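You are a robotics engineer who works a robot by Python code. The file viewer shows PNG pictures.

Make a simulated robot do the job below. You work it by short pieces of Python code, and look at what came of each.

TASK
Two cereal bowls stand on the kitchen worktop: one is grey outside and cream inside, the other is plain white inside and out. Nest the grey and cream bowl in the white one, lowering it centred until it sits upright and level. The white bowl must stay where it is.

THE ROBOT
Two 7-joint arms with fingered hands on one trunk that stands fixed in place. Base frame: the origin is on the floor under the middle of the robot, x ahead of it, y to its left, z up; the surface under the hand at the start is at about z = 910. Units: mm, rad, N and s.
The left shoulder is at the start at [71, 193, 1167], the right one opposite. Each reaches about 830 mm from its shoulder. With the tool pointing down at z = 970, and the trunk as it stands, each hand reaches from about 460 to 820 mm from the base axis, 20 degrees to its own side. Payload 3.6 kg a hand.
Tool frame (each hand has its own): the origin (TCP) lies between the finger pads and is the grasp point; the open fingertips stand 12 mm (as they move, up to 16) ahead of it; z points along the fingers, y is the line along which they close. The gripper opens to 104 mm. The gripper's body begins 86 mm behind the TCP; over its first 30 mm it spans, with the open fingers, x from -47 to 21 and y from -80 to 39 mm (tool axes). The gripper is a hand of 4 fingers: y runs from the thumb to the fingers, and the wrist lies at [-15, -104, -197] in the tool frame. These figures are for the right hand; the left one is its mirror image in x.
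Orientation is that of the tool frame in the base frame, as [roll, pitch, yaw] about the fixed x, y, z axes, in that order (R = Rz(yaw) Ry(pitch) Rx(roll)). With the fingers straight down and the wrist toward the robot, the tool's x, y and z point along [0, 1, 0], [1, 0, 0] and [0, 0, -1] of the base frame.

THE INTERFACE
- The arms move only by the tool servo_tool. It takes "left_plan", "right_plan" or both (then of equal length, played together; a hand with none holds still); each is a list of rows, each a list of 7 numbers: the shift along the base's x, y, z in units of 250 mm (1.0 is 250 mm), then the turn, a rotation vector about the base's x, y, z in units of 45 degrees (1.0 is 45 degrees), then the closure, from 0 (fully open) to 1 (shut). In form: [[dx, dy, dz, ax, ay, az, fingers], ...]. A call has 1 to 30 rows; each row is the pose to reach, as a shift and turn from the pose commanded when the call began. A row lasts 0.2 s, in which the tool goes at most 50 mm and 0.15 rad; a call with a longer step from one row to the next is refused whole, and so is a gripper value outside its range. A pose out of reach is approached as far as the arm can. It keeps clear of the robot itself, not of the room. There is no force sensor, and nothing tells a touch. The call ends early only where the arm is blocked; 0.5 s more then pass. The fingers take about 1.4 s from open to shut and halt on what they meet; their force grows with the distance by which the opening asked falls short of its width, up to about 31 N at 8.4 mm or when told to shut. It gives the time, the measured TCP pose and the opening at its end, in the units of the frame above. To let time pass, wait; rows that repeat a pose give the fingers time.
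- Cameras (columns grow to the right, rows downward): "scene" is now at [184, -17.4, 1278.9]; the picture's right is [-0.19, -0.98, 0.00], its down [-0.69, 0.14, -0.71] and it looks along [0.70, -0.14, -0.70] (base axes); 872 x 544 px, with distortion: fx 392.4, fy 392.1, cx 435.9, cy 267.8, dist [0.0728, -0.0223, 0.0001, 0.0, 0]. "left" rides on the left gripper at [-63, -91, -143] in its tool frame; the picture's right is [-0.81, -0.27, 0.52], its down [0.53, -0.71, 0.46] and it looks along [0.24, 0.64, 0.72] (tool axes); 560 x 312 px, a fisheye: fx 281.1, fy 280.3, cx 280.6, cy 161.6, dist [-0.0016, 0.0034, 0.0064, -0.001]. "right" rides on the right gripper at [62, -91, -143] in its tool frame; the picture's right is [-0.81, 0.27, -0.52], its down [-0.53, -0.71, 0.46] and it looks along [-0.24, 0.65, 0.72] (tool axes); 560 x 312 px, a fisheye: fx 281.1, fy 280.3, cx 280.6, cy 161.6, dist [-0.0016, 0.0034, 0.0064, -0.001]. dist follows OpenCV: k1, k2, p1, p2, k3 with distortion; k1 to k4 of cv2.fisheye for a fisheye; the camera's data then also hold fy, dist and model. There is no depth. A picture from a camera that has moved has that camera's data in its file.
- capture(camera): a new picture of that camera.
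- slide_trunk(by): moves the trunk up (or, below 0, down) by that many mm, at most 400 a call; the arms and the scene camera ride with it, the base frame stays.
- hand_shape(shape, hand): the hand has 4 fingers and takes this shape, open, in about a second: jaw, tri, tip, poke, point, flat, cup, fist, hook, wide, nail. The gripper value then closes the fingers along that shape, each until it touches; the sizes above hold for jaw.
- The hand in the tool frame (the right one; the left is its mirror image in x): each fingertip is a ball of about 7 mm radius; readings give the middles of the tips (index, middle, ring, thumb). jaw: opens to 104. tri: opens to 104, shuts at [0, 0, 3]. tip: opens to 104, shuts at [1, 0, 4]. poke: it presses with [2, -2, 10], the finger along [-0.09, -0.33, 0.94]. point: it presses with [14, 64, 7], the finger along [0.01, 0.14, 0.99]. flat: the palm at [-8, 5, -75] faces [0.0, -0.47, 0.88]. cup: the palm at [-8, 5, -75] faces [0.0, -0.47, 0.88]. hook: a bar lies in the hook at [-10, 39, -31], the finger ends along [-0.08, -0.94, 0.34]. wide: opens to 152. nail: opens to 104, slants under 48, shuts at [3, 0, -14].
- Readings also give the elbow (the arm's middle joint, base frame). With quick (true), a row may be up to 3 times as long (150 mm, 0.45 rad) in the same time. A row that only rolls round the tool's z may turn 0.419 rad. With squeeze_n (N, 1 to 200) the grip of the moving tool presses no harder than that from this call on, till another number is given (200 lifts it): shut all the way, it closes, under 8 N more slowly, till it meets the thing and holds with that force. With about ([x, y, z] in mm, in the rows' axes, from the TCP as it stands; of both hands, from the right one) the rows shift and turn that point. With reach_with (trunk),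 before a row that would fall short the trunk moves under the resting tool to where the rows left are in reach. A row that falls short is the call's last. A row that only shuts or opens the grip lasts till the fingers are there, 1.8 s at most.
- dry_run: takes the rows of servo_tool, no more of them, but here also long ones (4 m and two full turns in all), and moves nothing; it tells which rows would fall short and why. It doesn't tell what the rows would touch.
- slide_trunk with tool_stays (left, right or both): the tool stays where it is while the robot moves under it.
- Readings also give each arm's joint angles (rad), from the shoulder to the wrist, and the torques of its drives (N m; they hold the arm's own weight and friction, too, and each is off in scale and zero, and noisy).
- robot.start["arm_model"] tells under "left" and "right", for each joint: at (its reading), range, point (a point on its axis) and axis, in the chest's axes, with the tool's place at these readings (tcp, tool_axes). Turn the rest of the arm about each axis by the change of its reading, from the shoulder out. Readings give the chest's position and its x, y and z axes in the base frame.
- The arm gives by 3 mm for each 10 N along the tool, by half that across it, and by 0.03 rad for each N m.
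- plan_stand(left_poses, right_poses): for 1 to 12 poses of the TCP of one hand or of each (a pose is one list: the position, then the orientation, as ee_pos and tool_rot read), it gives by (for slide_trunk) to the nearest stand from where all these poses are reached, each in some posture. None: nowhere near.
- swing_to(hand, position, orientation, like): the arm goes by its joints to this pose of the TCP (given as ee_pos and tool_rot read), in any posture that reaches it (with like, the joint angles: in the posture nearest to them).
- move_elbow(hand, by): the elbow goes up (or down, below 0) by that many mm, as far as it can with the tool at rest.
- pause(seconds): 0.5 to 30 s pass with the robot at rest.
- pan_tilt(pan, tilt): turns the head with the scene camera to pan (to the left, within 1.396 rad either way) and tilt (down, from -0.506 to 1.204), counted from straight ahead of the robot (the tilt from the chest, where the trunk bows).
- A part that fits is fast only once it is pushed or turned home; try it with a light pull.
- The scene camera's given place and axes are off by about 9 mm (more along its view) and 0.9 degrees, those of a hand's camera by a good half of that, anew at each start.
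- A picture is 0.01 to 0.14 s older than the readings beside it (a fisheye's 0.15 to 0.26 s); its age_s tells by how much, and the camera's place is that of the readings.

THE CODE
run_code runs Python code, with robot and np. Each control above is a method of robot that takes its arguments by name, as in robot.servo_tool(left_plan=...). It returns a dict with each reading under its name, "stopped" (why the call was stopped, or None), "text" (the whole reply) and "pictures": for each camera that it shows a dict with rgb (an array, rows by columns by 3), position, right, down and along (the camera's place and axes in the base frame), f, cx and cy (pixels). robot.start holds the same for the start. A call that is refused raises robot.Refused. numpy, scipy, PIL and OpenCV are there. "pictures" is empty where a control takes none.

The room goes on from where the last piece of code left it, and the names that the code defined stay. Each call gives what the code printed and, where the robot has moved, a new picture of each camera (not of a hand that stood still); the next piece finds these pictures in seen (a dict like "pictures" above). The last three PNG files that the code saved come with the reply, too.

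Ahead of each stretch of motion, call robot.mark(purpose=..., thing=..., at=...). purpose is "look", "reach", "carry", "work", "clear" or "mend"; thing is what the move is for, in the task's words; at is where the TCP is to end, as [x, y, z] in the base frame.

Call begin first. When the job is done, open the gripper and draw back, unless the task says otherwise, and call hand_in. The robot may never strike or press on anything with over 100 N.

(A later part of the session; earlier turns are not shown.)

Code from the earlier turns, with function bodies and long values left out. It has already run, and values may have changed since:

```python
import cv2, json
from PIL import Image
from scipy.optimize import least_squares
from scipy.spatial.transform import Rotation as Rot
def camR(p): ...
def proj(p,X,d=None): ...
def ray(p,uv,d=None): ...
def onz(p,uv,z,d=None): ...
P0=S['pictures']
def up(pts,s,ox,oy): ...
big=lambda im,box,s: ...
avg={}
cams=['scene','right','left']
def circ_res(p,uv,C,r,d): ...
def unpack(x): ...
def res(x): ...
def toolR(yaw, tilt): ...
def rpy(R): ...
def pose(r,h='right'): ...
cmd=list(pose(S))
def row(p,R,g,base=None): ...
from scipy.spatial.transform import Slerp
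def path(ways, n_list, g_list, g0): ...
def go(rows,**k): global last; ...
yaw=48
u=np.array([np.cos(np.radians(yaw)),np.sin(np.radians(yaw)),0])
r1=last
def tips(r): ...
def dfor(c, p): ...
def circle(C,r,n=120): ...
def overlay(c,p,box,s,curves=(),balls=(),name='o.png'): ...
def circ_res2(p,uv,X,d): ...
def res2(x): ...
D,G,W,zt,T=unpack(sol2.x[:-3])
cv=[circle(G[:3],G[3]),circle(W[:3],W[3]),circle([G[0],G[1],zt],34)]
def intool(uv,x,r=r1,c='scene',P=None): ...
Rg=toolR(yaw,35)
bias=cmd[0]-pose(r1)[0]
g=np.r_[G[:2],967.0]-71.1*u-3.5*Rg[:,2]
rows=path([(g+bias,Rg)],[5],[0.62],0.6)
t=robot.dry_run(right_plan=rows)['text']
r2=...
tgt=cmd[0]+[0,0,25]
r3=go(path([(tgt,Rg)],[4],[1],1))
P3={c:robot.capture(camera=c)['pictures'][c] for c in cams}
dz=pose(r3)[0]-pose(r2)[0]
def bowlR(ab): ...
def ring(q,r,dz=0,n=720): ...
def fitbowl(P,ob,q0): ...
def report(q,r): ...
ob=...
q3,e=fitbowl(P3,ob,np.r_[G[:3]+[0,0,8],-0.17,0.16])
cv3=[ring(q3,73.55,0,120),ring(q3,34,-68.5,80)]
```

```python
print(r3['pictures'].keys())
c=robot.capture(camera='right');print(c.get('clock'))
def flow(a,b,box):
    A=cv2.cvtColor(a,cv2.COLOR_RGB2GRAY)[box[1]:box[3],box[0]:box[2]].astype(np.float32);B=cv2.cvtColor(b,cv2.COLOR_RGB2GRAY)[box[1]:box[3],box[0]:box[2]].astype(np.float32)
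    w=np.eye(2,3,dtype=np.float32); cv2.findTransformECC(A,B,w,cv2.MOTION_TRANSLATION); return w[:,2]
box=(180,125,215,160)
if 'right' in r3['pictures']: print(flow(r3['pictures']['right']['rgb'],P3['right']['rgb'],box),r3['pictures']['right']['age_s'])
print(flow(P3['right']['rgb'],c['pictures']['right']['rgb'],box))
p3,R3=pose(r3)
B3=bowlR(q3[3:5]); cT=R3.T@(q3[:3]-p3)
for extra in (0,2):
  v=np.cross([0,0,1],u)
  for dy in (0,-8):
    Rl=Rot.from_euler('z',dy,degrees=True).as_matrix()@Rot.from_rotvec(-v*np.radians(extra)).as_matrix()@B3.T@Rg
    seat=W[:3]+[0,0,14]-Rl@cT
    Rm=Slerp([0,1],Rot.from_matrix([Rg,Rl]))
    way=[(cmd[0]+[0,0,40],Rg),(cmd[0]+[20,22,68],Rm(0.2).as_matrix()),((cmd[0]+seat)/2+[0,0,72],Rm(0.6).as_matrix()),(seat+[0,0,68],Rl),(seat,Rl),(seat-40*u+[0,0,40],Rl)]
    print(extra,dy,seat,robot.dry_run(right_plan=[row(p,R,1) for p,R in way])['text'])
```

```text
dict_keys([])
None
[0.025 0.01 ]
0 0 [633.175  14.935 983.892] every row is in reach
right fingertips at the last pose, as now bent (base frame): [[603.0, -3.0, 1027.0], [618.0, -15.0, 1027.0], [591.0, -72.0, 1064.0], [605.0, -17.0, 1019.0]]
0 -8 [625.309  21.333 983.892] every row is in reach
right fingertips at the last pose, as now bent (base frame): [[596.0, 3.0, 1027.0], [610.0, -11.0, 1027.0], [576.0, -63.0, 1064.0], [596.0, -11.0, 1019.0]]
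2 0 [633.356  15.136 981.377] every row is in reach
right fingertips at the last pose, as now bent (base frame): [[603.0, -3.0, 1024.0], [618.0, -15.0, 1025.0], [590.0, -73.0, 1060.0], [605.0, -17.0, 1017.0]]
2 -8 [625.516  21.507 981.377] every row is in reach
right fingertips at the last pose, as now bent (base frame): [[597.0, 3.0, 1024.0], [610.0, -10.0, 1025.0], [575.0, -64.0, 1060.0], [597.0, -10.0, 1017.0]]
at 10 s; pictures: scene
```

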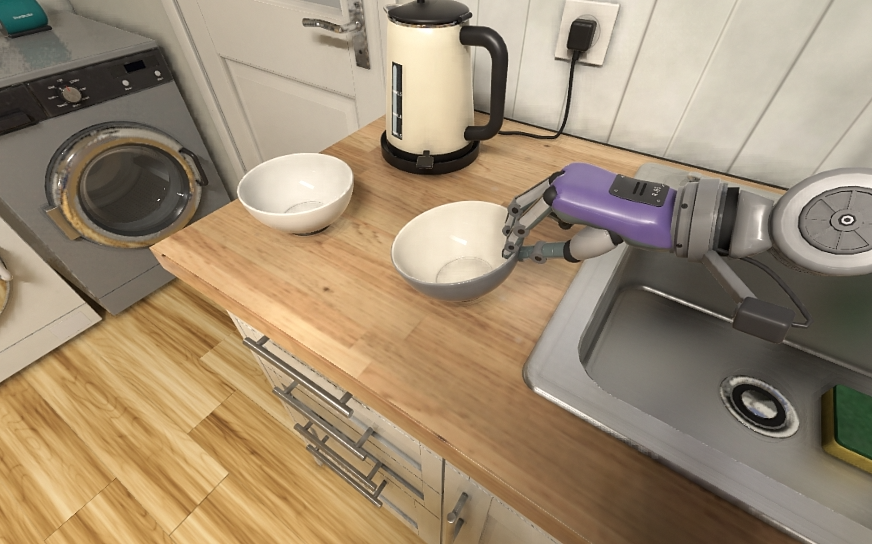

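```python
v=np.cross([0,0,1],u)
Rl=Rot.from_euler('z',-4,degrees=True).as_matrix()@Rot.from_rotvec(-v*np.radians(1.5)).as_matrix()@B3.T@Rg
hover=np.r_[W[:2],1061]-(Rot.from_euler('z',-4,degrees=True).as_matrix()@B3.T@Rg)@cT
ss=lambda t:(lambda t:t*t*(3-2*t))(np.clip(t,0,1))
Rm=Slerp([0,1],Rot.from_matrix([Rg,Rl]))
prof=np.array([(75.4,0),(73.3,-9),(69.8,-19),(65.4,-29),(59.5,-39),(51.4,-49),(39,-59),(34,-68.5),(17,-68.5)])
prof=np.c_[np.interp(np.linspace(0,8,33),range(9),prof[:,0]),np.interp(np.linspace(0,8,33),range(9),prof[:,1])]
body=np.vstack([circle([0,0,z],r,90) for r,z in prof])
bodyT=(body@B3.T+q3[:3]-p3)@R3
rimW=circle(W[:3],74,180)
from scipy.spatial import cKDTree
N=18;rows=[]
for i in range(1,N+1):
    t=i/N; p=cmd[0]+(hover-cmd[0])*ss((t-0.08)/0.92)
    p[2]=cmd[0][2]+(hover[2]+10-cmd[0][2])*ss(t/0.52)-10*ss((t-0.55)/0.45)
    R=Rm(ss((t-0.12)/0.78)).as_matrix(); rows.append(row(p,R,1))
    X=bodyT@R.T+p; print(i,p.round(0),'low',X[:,2].min().round(0),'gap',cKDTree(X).query(rimW)[0].min().round(0))
t=robot.dry_run(right_plan=rows)['text'];print(t)
if 'every row' in t:
    robot.mark(purpose='carry',thing='grey and cream bowl',at=hover.tolist())
    r4=go(rows)
    P4={c:robot.capture(camera=c)['pictures'][c] for c in cams}
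    p4,R4=pose(r4); n=R4@R3.T@B3[:,2]; q4=np.r_[p4+R4@cT,-n[1],n[0]]
    cv4=[ring(q4,73.55,0,120),ring(q4,34,-68.5,80),circle(W[:3],W[3])]
    overlay('right',P4['right'],(130,80,350,290),5,cv4,tips(r4),'o1.png')
    overlay('scene',P4['scene'],(200,70,420,250),6,cv4,tips(r4),'o2.png')
    overlay('left',P4['left'],(330,50,560,230),5,cv4,tips(r4),'o3.png')
```

```text
1 [ 465. -165.  998.] low 914.0 gap 99.0
2 [ 465. -164. 1004.] low 920.0 gap 98.0
3 [ 469. -160. 1012.] low 928.0 gap 94.0
4 [ 475. -153. 1023.] low 940.0 gap 86.0
5 [ 484. -143. 1034.] low 952.0 gap 78.0
6 [ 495. -131. 1044.] low 964.0 gap 68.0
7 [ 508. -117. 1054.] low 976.0 gap 58.0
8 [ 522. -101. 1061.] low 985.0 gap 48.0
9 [ 536.  -85. 1064.] low 991.0 gap 38.0
10 [ 551.  -69. 1065.] low 994.0 gap 23.0
11 [ 566.  -52. 1064.] low 997.0 gap 20.0
12 [ 580.  -37. 1063.] low 998.0 gap 22.0
13 [ 593.  -22. 1061.] low 998.0 gap 22.0
14 [ 605.   -9. 1059.] low 998.0 gap 22.0
15 [ 615.    2. 1058.] low 996.0 gap 28.0
16 [ 623.   11. 1056.] low 995.0 gap 37.0
17 [ 627.   16. 1055.] low 994.0 gap 42.0
18 [ 629.   18. 1055.] low 993.0 gap 43.0
every row is in reach
right fingertips at the last pose, as now bent (base frame): [[626.0, 29.0, 1057.0], [640.0, 17.0, 1058.0], [609.0, -39.0, 1094.0], [627.0, 16.0, 1050.0]]
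stopped None
clock 14.2
right_ee_pos [628.6, 17.8, 1055.9]
right_tool_rot [2.287, -0.051, 2.345]
right_gripper_width 0.2
right_fingertips [[9.2, 6.2, 4.6], [-8.2, 7.5, 4.0], [-25.0, -3.9, -65.6], [0.7, -4.7, 1.7]]
right_joint angles [-0.735, 2.532, 0.908, 1.792, 2.344, 0.496, -0.447]
right_joint torques [15.77, 0.05, 8.48, -2.11, -0.43, 1.69, 0.17]
right_elbow [331.3, -352.9, 1238.3]
chest position [53.7, -0.4, 1174.8]
cmd [ 629.13    17.997 1054.506] [ 2.283 -0.051  2.346]
at 14 s; pictures: scene, right, o1.png, o2.png, o3.png
```

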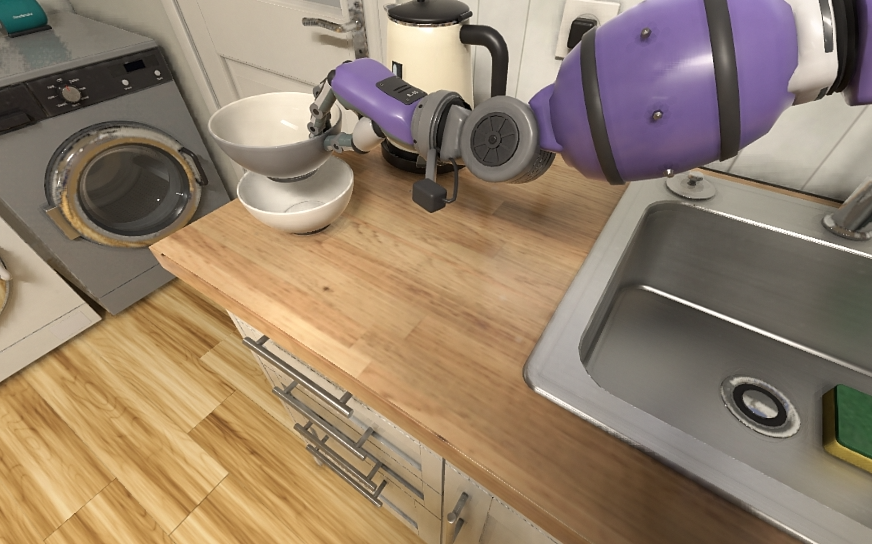

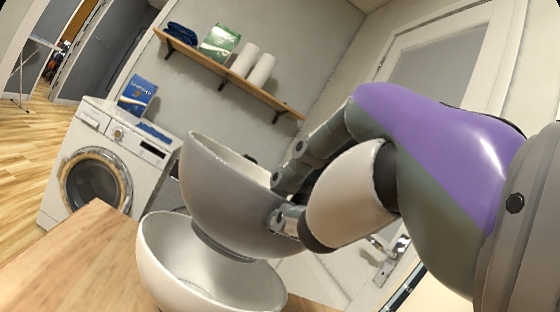

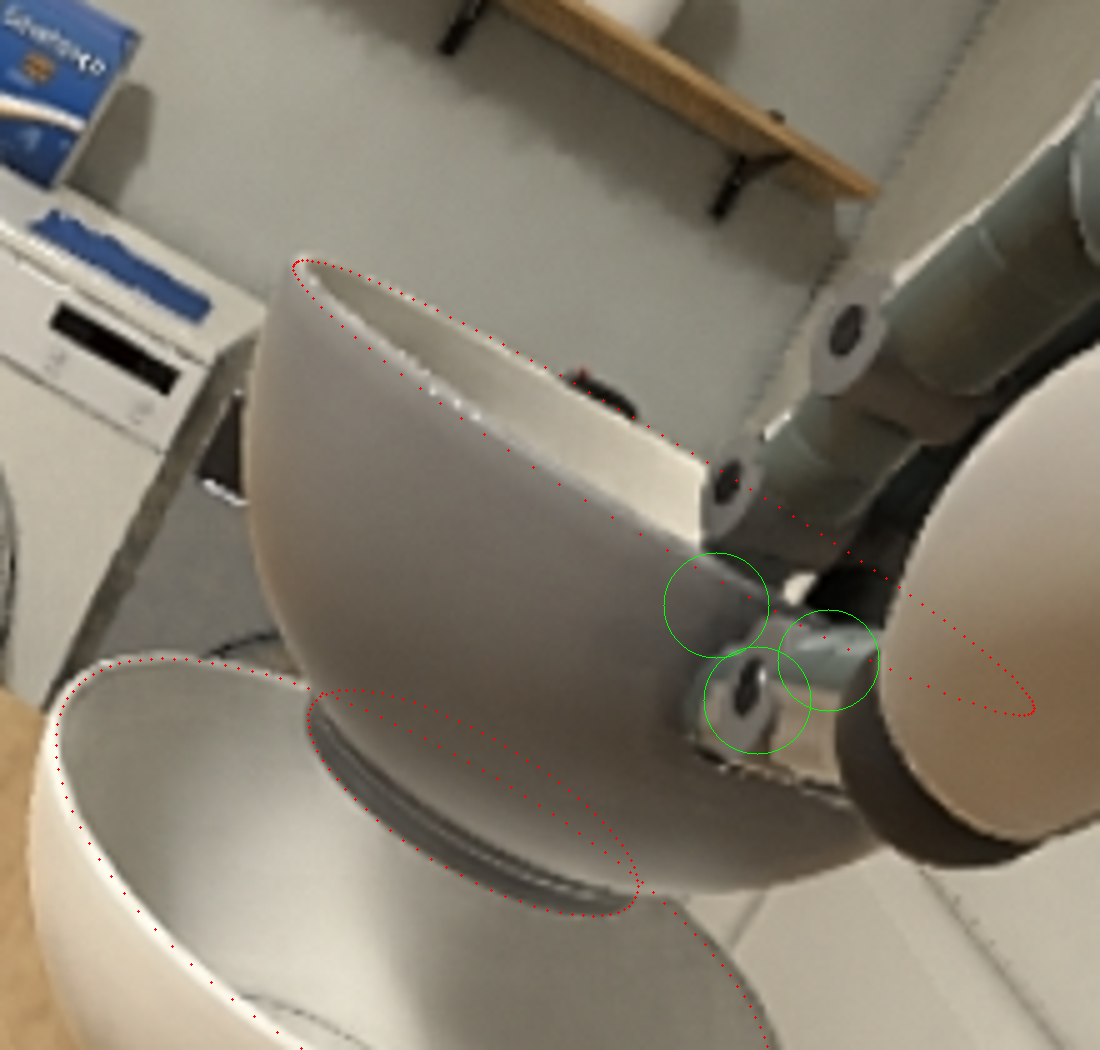

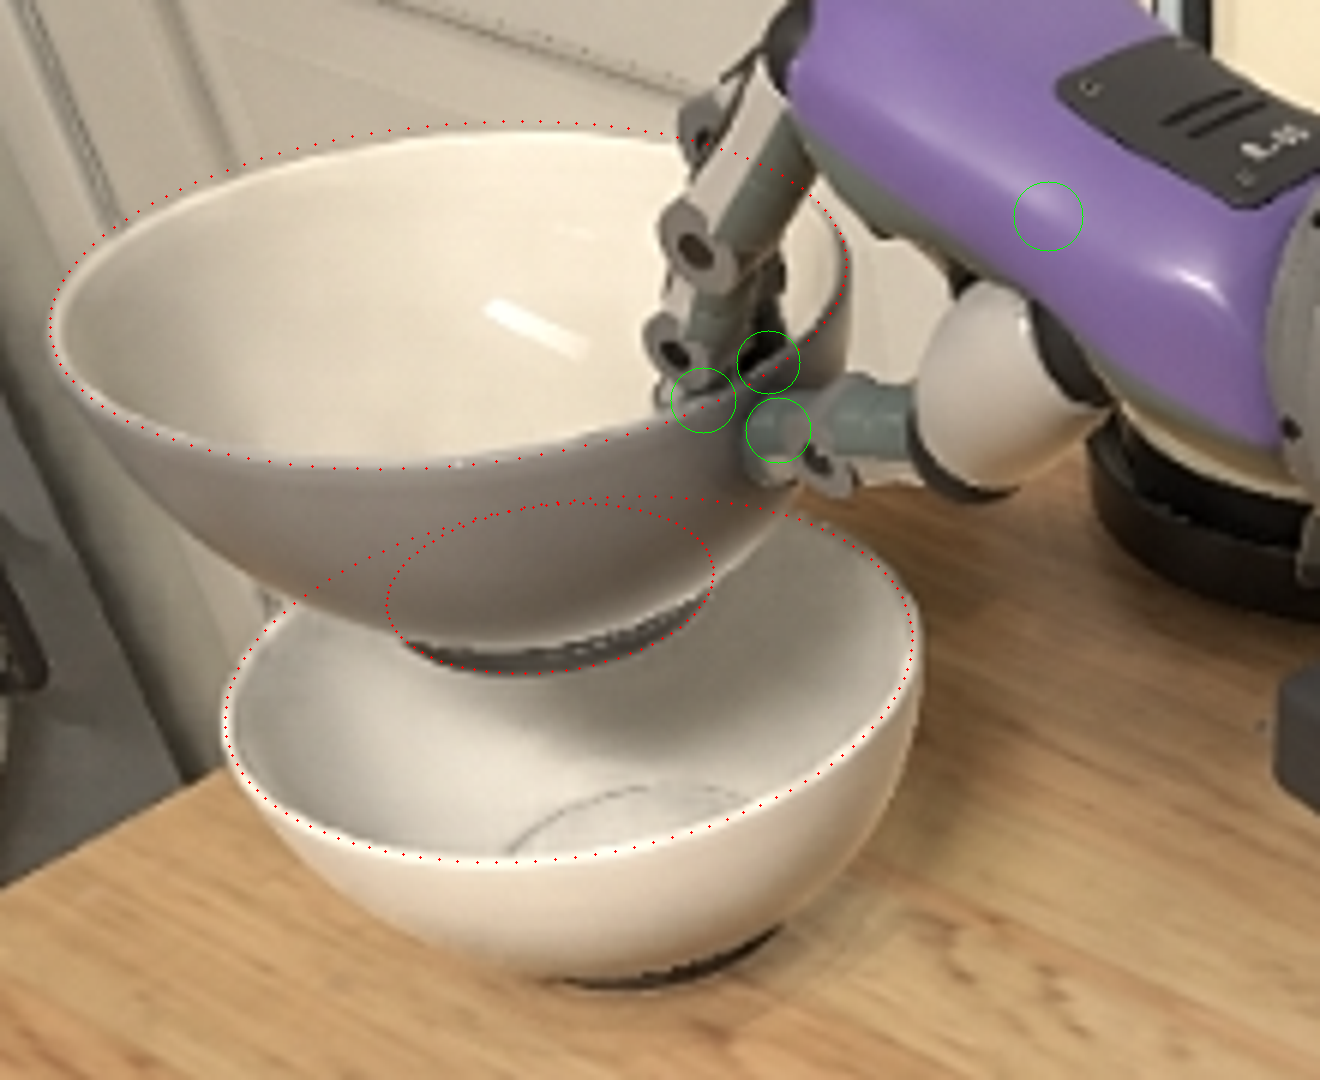

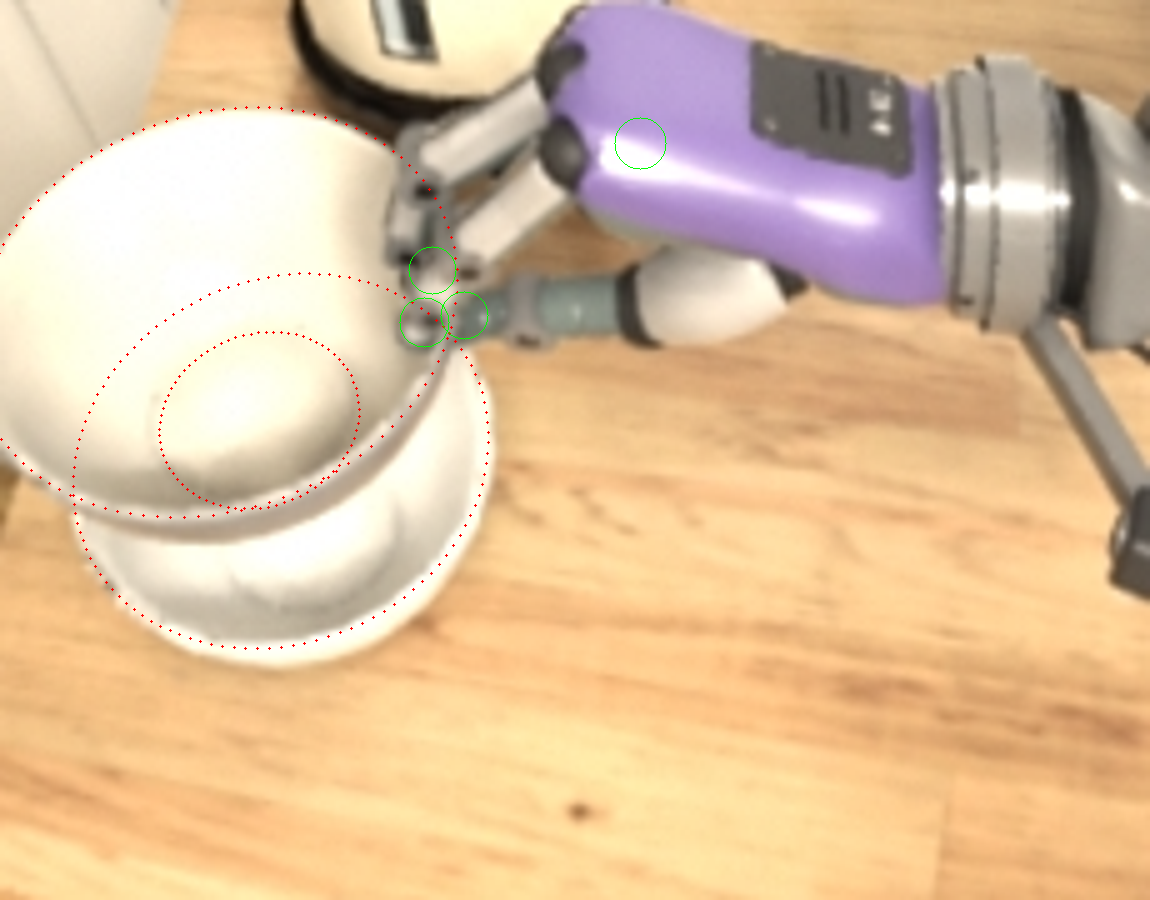

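```python
ob={('scene','rim'):up([(58,325),(90,255),(180,198),(300,157),(420,136),(540,131),(660,141),(825,212),(845,265),(820,335),(100,400),(200,448),(330,466),(460,463),(580,438),(700,398)],6,200,70),
('scene','foot'):up([(415,650),(470,671),(530,675),(600,663),(670,633),(703,605)],6,200,70),
('right','rim'):up([(297,265),(320,263),(400,295),(500,345),(600,402),(690,456),(335,308),(405,362),(470,410),(600,497),(690,548)],5,130,80),
('right','foot'):up([(308,720),(335,775),(400,835),(480,882),(560,910),(620,912)],5,130,80),
('left','rim'):up([(10,240),(70,170),(160,122),(250,110),(330,125),(380,150),(10,445),(90,500),(180,516),(280,495),(370,440),(425,380)],5,330,50)}
q4f,e=fitbowl(P4,ob,q4);print(e);report(q4f,r4);report(q4,r4)
obW={('scene','rim'):up([(226,720),(245,660),(280,620),(260,790),(350,840),(480,861),(600,852),(720,822),(830,765),(900,695),(914,630),(885,568),(820,525)],6,200,70),
('right','rim'):up([(55,740),(70,690),(120,662),(190,659),(280,680),(70,815),(125,905),(200,978),(280,1035),(680,912),(735,975),(768,1035)],5,130,80),
('left','rim'):up([(78,520),(110,585),(180,633),(260,648),(350,622),(430,555),(480,480),(488,410),(465,355)],5,330,50)}
qW,e=fitbowl(P4,obW,np.r_[W[:3],0,0]);print(e,qW,W)
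for c in cams:
    a,_=fitbowl(P4,{k:x for k,x in ob.items() if k[0]!=c},q4);b,_=fitbowl(P4,{k:x for k,x in obW.items() if k[0]!=c},qW)
    print('without',c,a,b,a-b)
```

```text
0.5317975150700213
centre [ 674.713   74.109 1063.963] droop -0.5434295100049407 side -0.4561094887634546 foot low 995.0475528355248
tips r,depth [[64.9, 5.4], [66.5, 4.7], [74.6, 12.0]]
centre [ 674.377   74.046 1064.028] droop -1.4872588207104251 side 0.13334243588706893 foot low 994.6652114034871
tips r,depth [[64.7, 4.3], [66.3, 3.9], [74.5, 10.8]]
0.646285536142429 [674.858  74.083 976.764  -0.002  -0.007] [674.994  74.384 976.386  73.541 919.449  33.295]
without scene [ 674.963   74.399 1064.162    0.011   -0.003] [675.127  74.571 976.619  -0.002  -0.012] [-0.164 -0.172 87.543  0.014  0.009]
without right [ 676.19    74.266 1062.721    0.017   -0.004] [676.759  74.142 975.651  -0.002  -0.002] [-0.569  0.123 87.069  0.018 -0.002]
without left [ 674.189   73.919 1064.157    0.011   -0.002] [673.701  73.564 977.308  -0.004  -0.005] [ 0.488  0.354 86.849  0.014  0.003]
at 14 s; pictures: none, as the robot has not moved
```

```python
u2=np.array([np.cos(np.radians(44)),np.sin(np.radians(44)),0])
tgt=cmd[0]+np.r_[qW[:2]-q4f[:2],0]+0.5*u2+[0,0,(qW[2]+23)-q4f[2]]
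rows=path([(tgt,cmd[1])],[9],[1],1)
t=robot.dry_run(right_plan=rows)['text'];print(t)
if 'every row' in t:
    robot.mark(purpose='carry',thing='grey and cream bowl',at=tgt.tolist())
    r5=go(rows)
    P5={c:robot.capture(camera=c)['pictures'][c] for c in cams}
    p5,R5=pose(r5); n=R5@R4.T@bowlR(q4f[3:5])[:,2]; q5=np.r_[p5+R5@R4.T@(q4f[:3]-p4),-n[1],n[0]]; report(q5,r5)
    cv5=[ring(q5,73.55,0,120),circle(W[:3],W[3])]
    overlay('right',P5['right'],(160,110,340,290),6,cv5,tips(r5),'o1.png')
    overlay('scene',P5['scene'],(220,120,400,245),8,cv5,tips(r5),'o2.png')
    overlay('left',P5['left'],(320,70,480,200),7,cv5,tips(r5),'o3.png')
```

```text
every row is in reach
right fingertips at the last pose, as now bent (base frame): [[627.0, 29.0, 993.0], [640.0, 18.0, 994.0], [610.0, -38.0, 1030.0], [627.0, 17.0, 986.0]]
stopped None
clock 16.5
right_ee_pos [627.7, 17.2, 993.5]
right_tool_rot [2.277, -0.051, 2.342]
right_gripper_width 0.2
right_fingertips [[9.2, 6.2, 4.6], [-8.2, 7.5, 4.0], [-25.0, -3.9, -65.6], [0.7, -4.7, 1.7]]
right_joint angles [-0.892, 2.557, 0.902, 1.73, 2.201, 0.586, -0.403]
right_joint torques [13.36, 0.61, 5.31, -0.29, 0.07, 0.45, 0.03]
right_elbow [342.5, -345.7, 1196.5]
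chest position [53.0, 1.0, 1175.8]
cmd [629.635  18.317 990.307] [ 2.283 -0.051  2.346]
centre [ 673.95    73.288 1002.285] droop -1.1158664880032372 side -0.41597286784972776 foot low 933.0935039960207
tips r,depth [[64.9, 5.4], [66.5, 4.7], [74.6, 12.0]]
at 16 s; pictures: scene, right, o1.png, o2.png, o3.png
```

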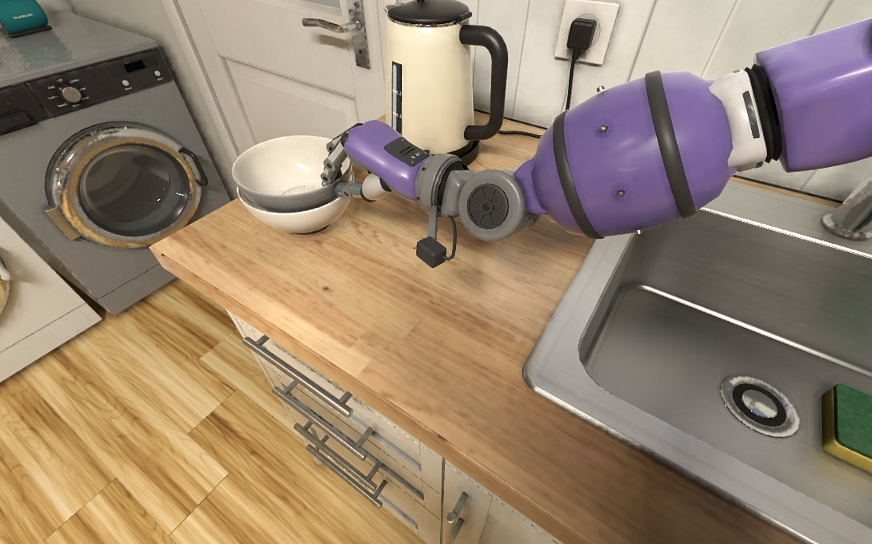

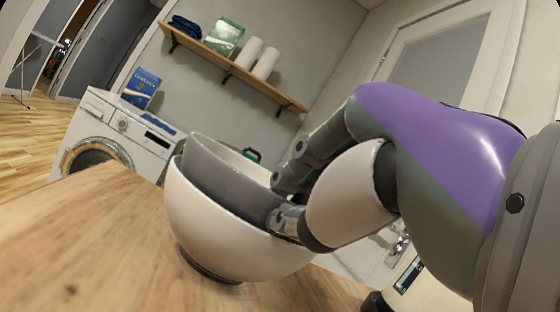

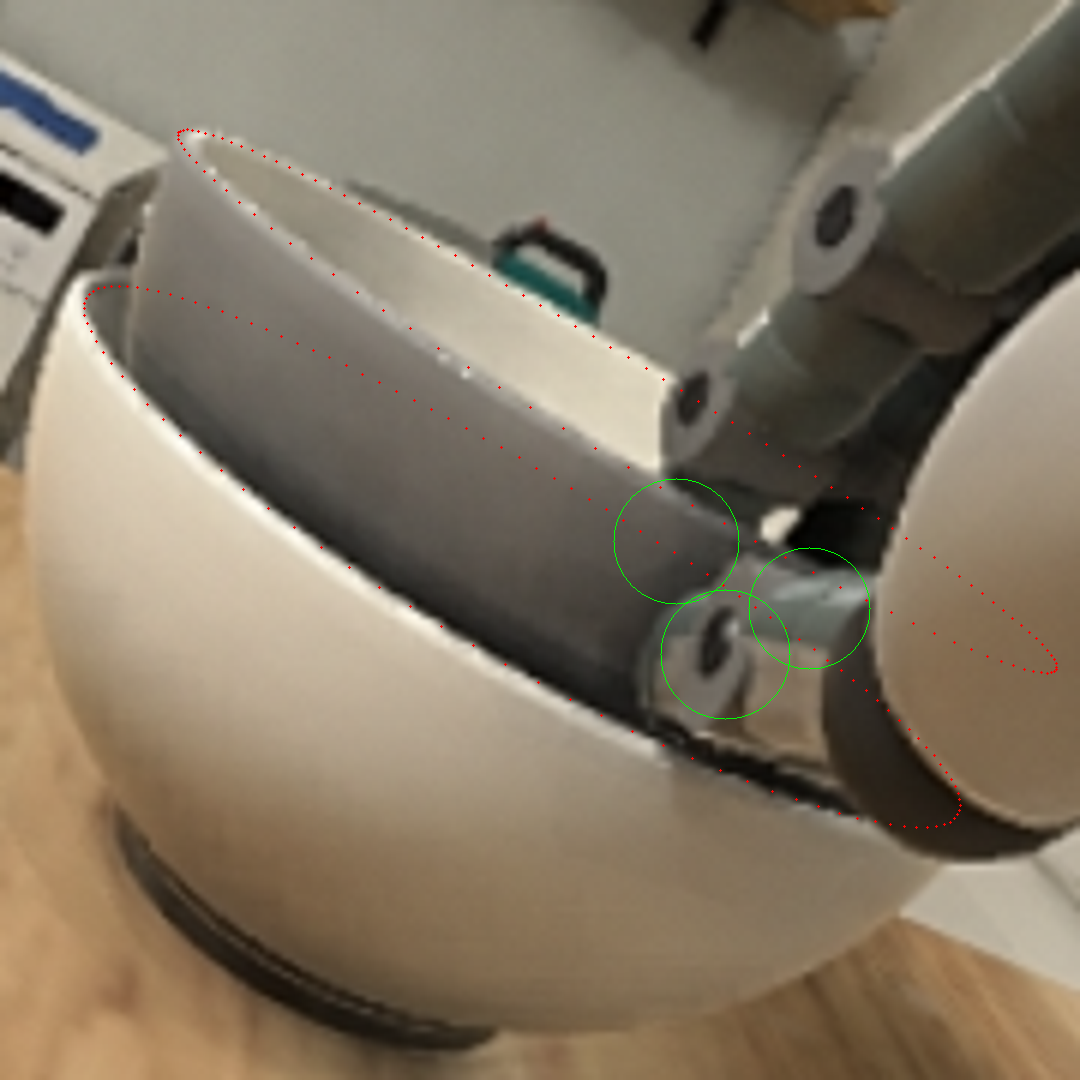

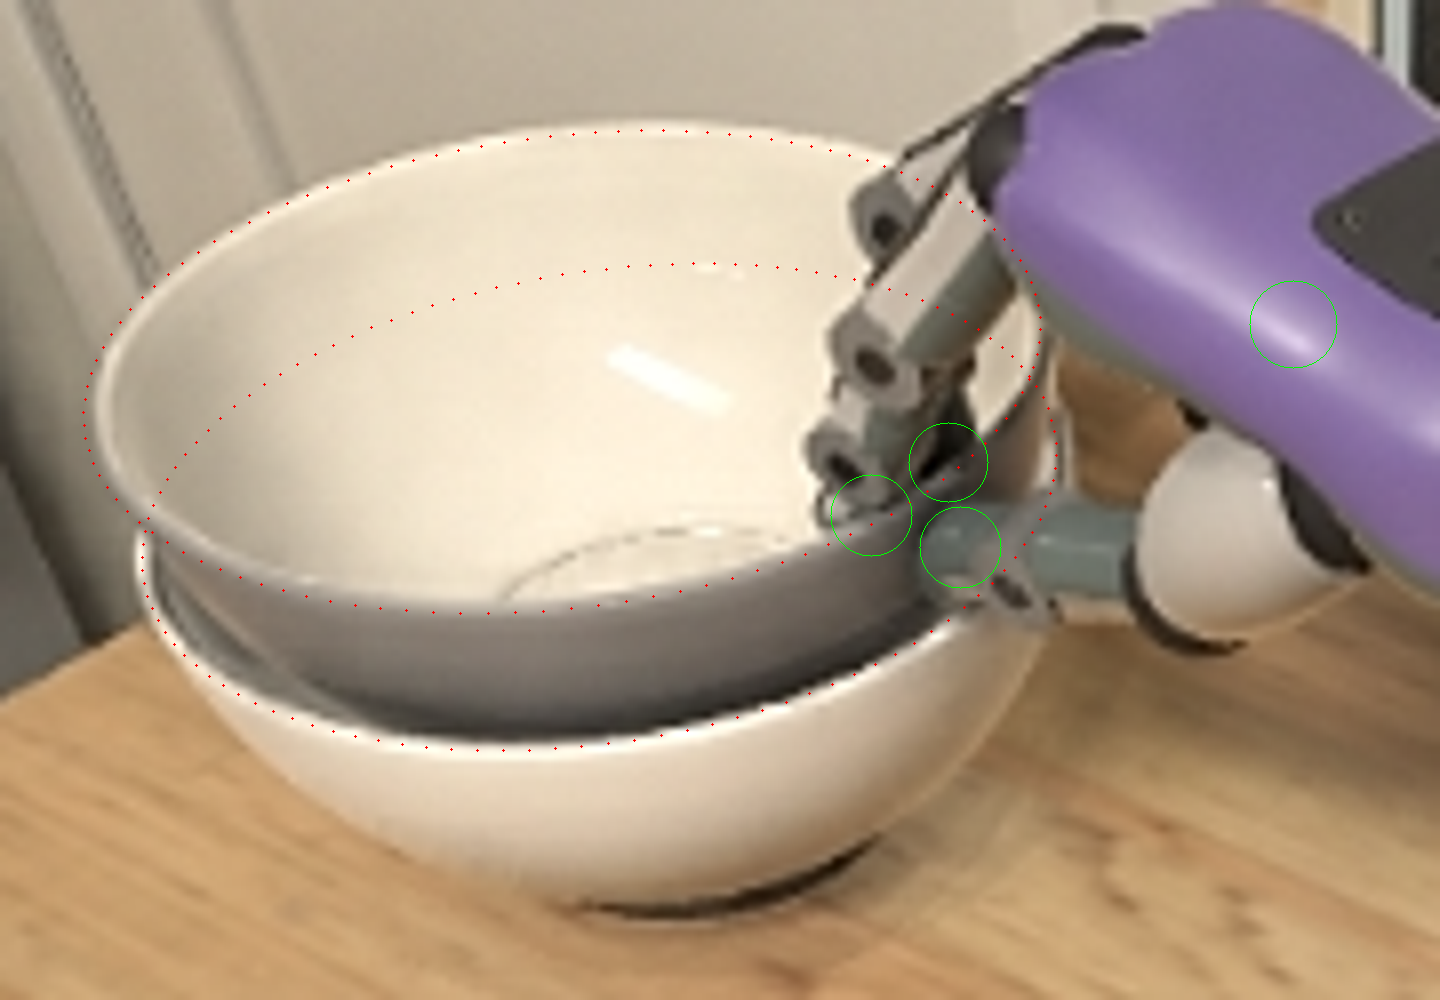

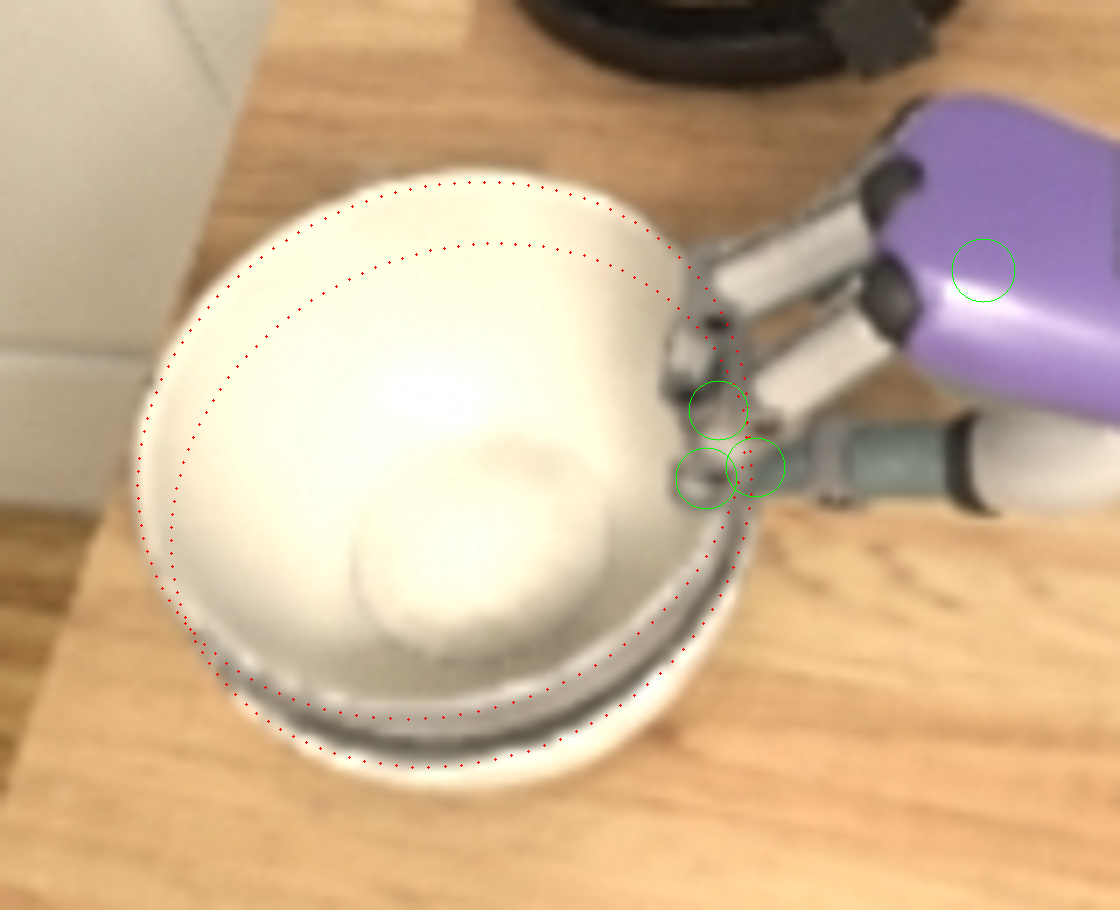

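```python
ob={('scene','rim'):up([(100,410),(130,320),(220,240),(350,178),(500,140),(650,126),(780,138),(880,163),(1035,300),(1030,375),(140,510),(240,575),(370,605),(500,609),(640,593),(780,555),(900,503)],8,220,120),
('right','rim'):up([(188,138),(215,136),(330,182),(450,243),(570,311),(655,370),(230,195),(320,268),(445,355),(560,425),(660,480)],6,160,110),
('left','rim'):up([(140,470),(165,350),(250,250),(370,190),(480,175),(590,195),(670,245),(160,570),(220,650),(320,697),(420,706),(540,680),(650,615),(715,540)],7,320,70)}
obW={('scene','rim'):up([(143,555),(160,620),(240,690),(370,735),(520,748),(680,727),(820,682),(930,628),(1060,470),(1058,420)],8,220,120),
('right','rim'):up([(80,295),(100,275),(95,340),(150,405),(240,480),(360,570),(480,650),(600,718),(660,748),(780,797),(850,820)],6,160,110),
('left','rim'):up([(230,685),(310,742),(430,767),(540,745),(650,685),(725,590)],7,320,70)}
q5f,e=fitbowl(P5,ob,q5);print(e);report(q5f,r5)
qW5,e=fitbowl(P5,obW,qW);print(e);report(qW5,r5);report(qW,r5)
big(P5['right']['rgb'],(255,190,325,260),14).save('o1.png')
big(P5['scene']['rgb'],(320,165,375,210),20).save('o2.png')
a=np.hstack([np.array(big(P['right']['rgb'],(170,115,310,255),5)) for P in (P4,P5)]);Image.fromarray(a).save('o3.png')
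```

```text
0.6103724738512336
centre [ 675.433   72.45  1002.547] droop -1.3337527318252014 side -0.21964405965563288 foot low 933.2643537855788
tips r,depth [[65.4, 5.4], [66.6, 4.8], [75.0, 11.9]]
0.4756433618235935
centre [674.203  74.115 976.818] droop -0.31832443715858944 side -0.6184992314279112 foot low 907.9101712988194
tips r,depth [[65.4, -19.2], [67.1, -19.9], [75.1, -12.5]]
centre [674.858  74.083 976.764] droop -0.1909914328321718 side 0.39355476435701775 foot low 908.0068872074061
tips r,depth [[65.9, -19.2], [67.5, -19.6], [75.5, -12.3]]
at 16 s; pictures: o1.png, o2.png, o3.png
```

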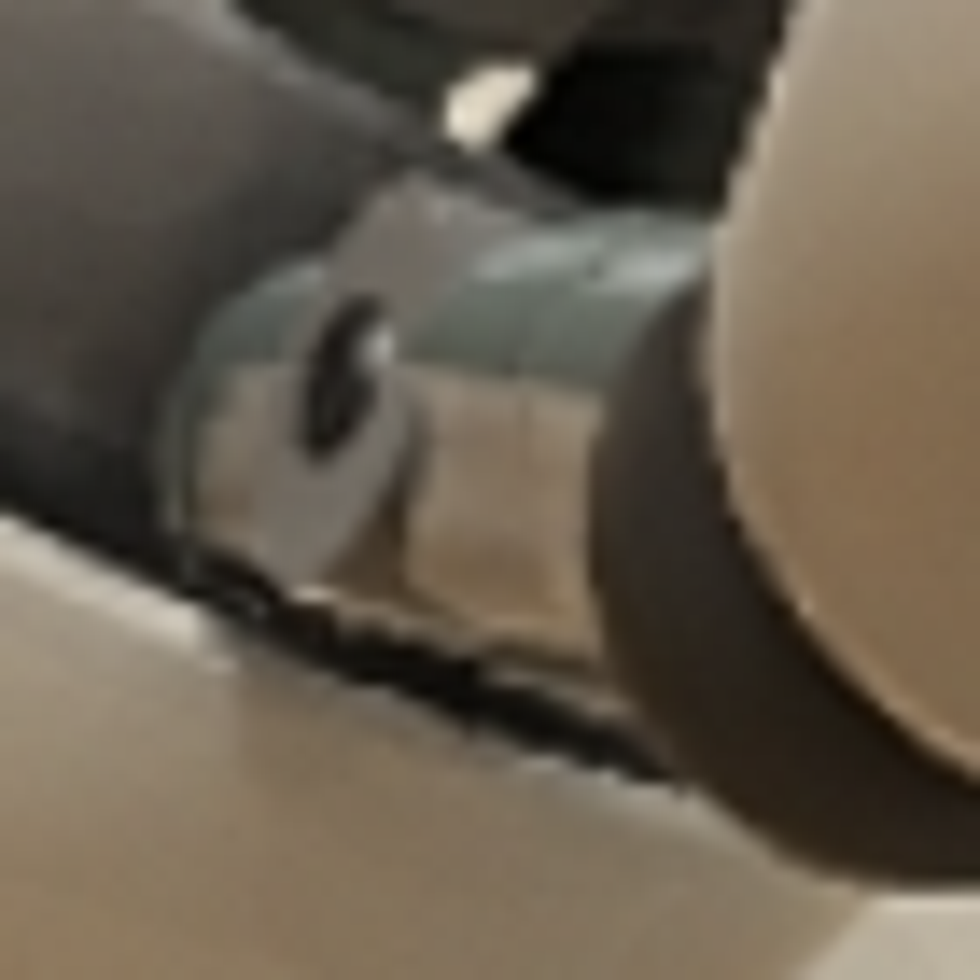

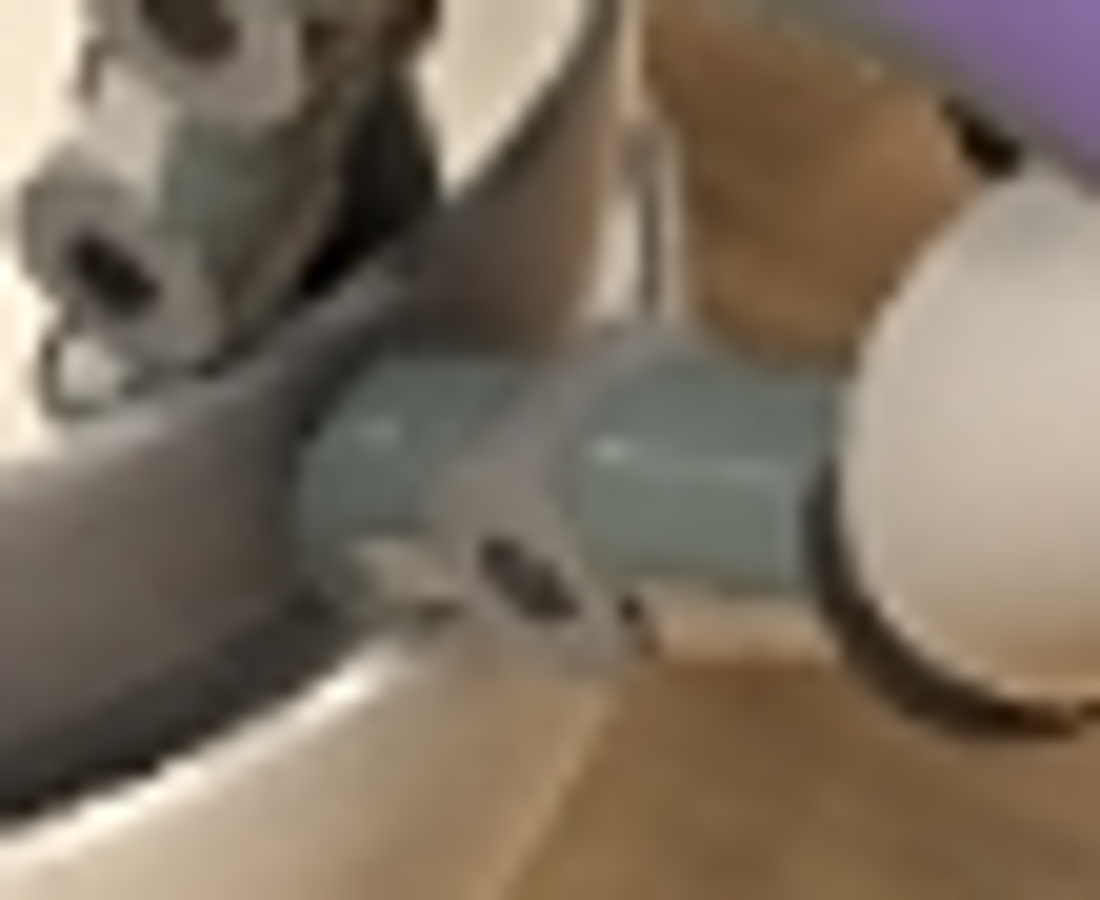

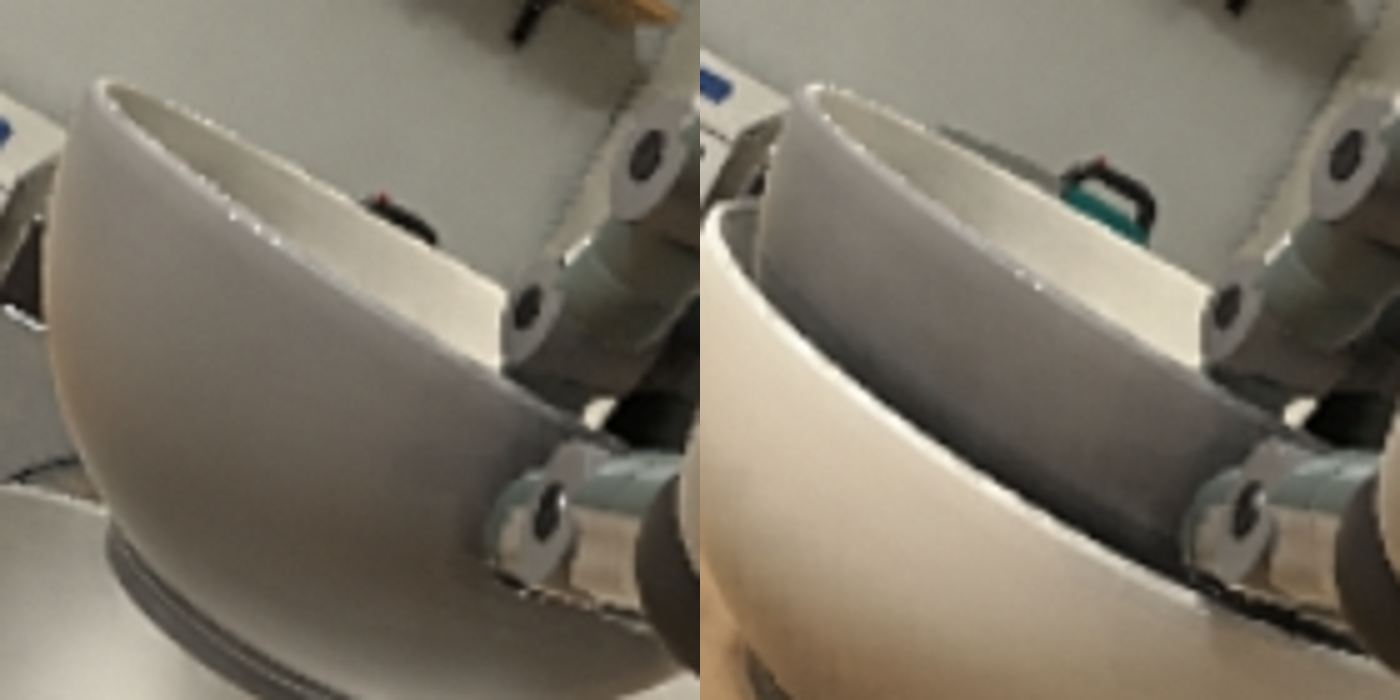

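```python
def gray(a): return cv2.cvtColor(a,cv2.COLOR_RGB2GRAY).astype(np.float32)
def hp(a): g=gray(a); return cv2.GaussianBlur(g,(0,0),0.7)-cv2.GaussianBlur(g,(0,0),3)
def shift(a,b,box):
    A=hp(a)[box[1]:box[3],box[0]:box[2]].copy();B=hp(b)[box[1]:box[3],box[0]:box[2]].copy()
    w=np.eye(2,3,dtype=np.float32)
    try: cc,w=cv2.findTransformECC(A,B,w,cv2.MOTION_TRANSLATION,(3,200,1e-6),None,1)
    except Exception as e: return None
    return w[:,2].round(2),round(cc,2)
P5a={c:np.mean([robot.capture(camera=c)['pictures'][c]['rgb'] for i in range(4)],0).astype(np.uint8) for c in ('scene','left')}
for nm,b in (('P4',P4['scene']['rgb']),('P5',P5a['scene'])):
    print(nm,'corner',shift(avg['scene']['rgb'],b,(140,225,200,275)),'knot',shift(avg['scene']['rgb'],b,(310,275,345,305)),'door',shift(avg['scene']['rgb'],b,(200,50,270,88)),'white low',shift(avg['scene']['rgb'],b,(245,215,345,240)))
for nm,b in (('P4',P4['left']['rgb']),('P5',P5a['left'])):
    print(nm,'corner',shift(avg['left']['rgb'],b,(290,200,330,245)),'knot',shift(avg['left']['rgb'],b,(430,200,460,225)),'white low',shift(avg['left']['rgb'],b,(360,176,412,190)))
a=np.vstack([np.array(big(x,(225,175,365,245),9)) for x in (avg['scene']['rgb'],P5a['scene'])]);Image.fromarray(a).save('o1.png')
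print(r4['chest axes'],r5['chest axes'],P4['scene']['position'],P5['scene']['position'],P5['scene']['along'],P0['scene']['along'])
```

```text
P4 corner (array([-0.88, -0.41], dtype=float32), 0.97) knot (array([-0.37, -0.47], dtype=float32), 0.99) door (array([-0.44, -0.54], dtype=float32), 0.98) white low (array([-0.43, -0.55], dtype=float32), 0.98)
P5 corner (array([-0.68, -0.31], dtype=float32), 0.97) knot (array([-0.52, -0.53], dtype=float32), 1.0) door (array([-0.35, -0.1 ], dtype=float32), 0.99) white low (array([-0.3 , -0.45], dtype=float32), 0.9)
P4 corner (array([-0.05,  0.03], dtype=float32), 0.99) knot (array([0.05, 0.17], dtype=float32), 1.0) white low (array([0.04, 0.23], dtype=float32), 0.99)
P5 corner (array([-0.02,  0.12], dtype=float32), 0.99) knot (array([-0.21,  0.1 ], dtype=float32), 1.0) white low (array([-0.14,  0.68], dtype=float32), 0.92)
[[0.8799, 0.0, -0.4752], [0.0, 1.0, 0.0], [0.4752, 0.0, 0.8799]] [[0.8802, 0.0001, -0.4746], [0.0, 1.0, 0.0001], [0.4746, -0.0001, 0.8802]] [ 184.7  -17.5 1277.4] [ 183.9  -17.6 1277.7] [ 0.697 -0.137 -0.704] [ 0.697 -0.137 -0.704]
at 16 s; pictures: o1.png
```

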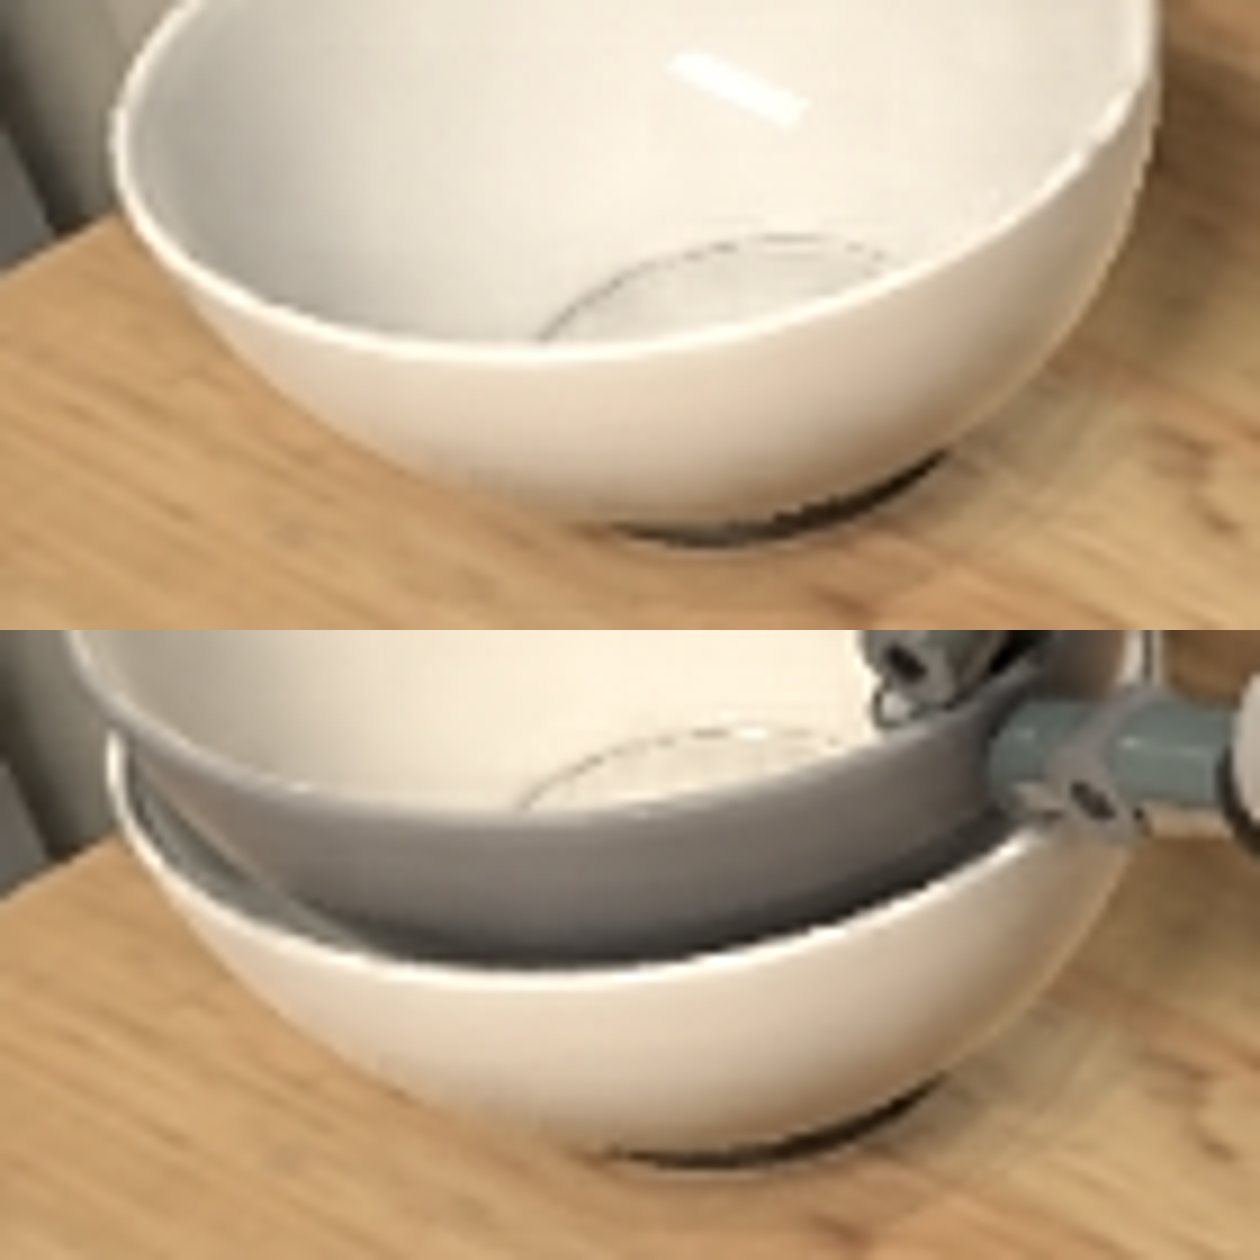

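```python
v2=np.cross([0,0,1],u2)
tgt=cmd[0]+1.2*u2+1.5*v2+[0,0,1.8]
robot.mark(purpose='carry',thing='grey and cream bowl',at=tgt.tolist())
r6=go(path([(tgt,cmd[1])],[2],[1],1))
P6={c:robot.capture(camera=c)['pictures'][c] for c in cams}
p6,R6=pose(r6); n=R6@R5.T@bowlR(q5f[3:5])[:,2]; q6=np.r_[p6+R6@R5.T@(q5f[:3]-p5),-n[1],n[0]]; report(q6,r6)
print('in hand',shift(P5['right']['rgb'],P6['right']['rgb'],(186,128,232,152)),'vs free',shift(P4['right']['rgb'],P6['right']['rgb'],(186,128,232,152)))
print('scene grey',shift(P5a['scene'],P6['scene']['rgb'],(226,130,300,182)),'white',shift(P5a['scene'],P6['scene']['rgb'],(245,215,345,240)),'corner',shift(P5a['scene'],P6['scene']['rgb'],(140,225,200,275)))
cv6=[ring(q6,73.55,0,120),circle(W[:3],W[3])]
overlay('right',P6['right'],(160,110,340,290),6,cv6,tips(r6),'o1.png')
overlay('scene',P6['scene'],(220,120,400,245),8,cv6,tips(r6),'o2.png')
overlay('left',P6['left'],(320,70,480,200),7,cv6,tips(r6),'o3.png')
```

```text
stopped None
clock 17.2
right_ee_pos [627.0, 19.8, 994.9]
right_tool_rot [2.28, -0.052, 2.342]
right_gripper_width 0.2
right_fingertips [[9.2, 6.2, 4.6], [-8.0, 6.9, 4.0], [-25.0, -3.9, -65.6], [0.7, -4.7, 1.7]]
right_joint angles [-0.887, 2.56, 0.901, 1.735, 2.217, 0.586, -0.412]
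right_joint torques [14.48, 1.47, 6.0, -0.48, -0.15, 0.83, 0.11]
right_elbow [341.6, -346.0, 1202.5]
chest position [53.4, 1.1, 1175.7]
cmd [629.456  20.23  992.107] [ 2.283 -0.051  2.346]
centre [ 674.75    75.07  1003.736] droop -1.1661607489808754 side -0.28838475151256776 foot low 934.5379774392715
tips r,depth [[65.4, 5.4], [66.9, 5.2], [75.0, 11.9]]
in hand (array([0.05, 0.65], dtype=float32), 0.93) vs free (array([2.55, 2.46], dtype=float32), 0.7)
scene grey (array([-0.16, -0.01], dtype=float32), 0.99) white (array([-0.15, -0.1 ], dtype=float32), 0.99) corner (array([-0.13, -0.03], dtype=float32), 0.99)
at 17 s; pictures: scene, o1.png, o2.png, o3.png
```

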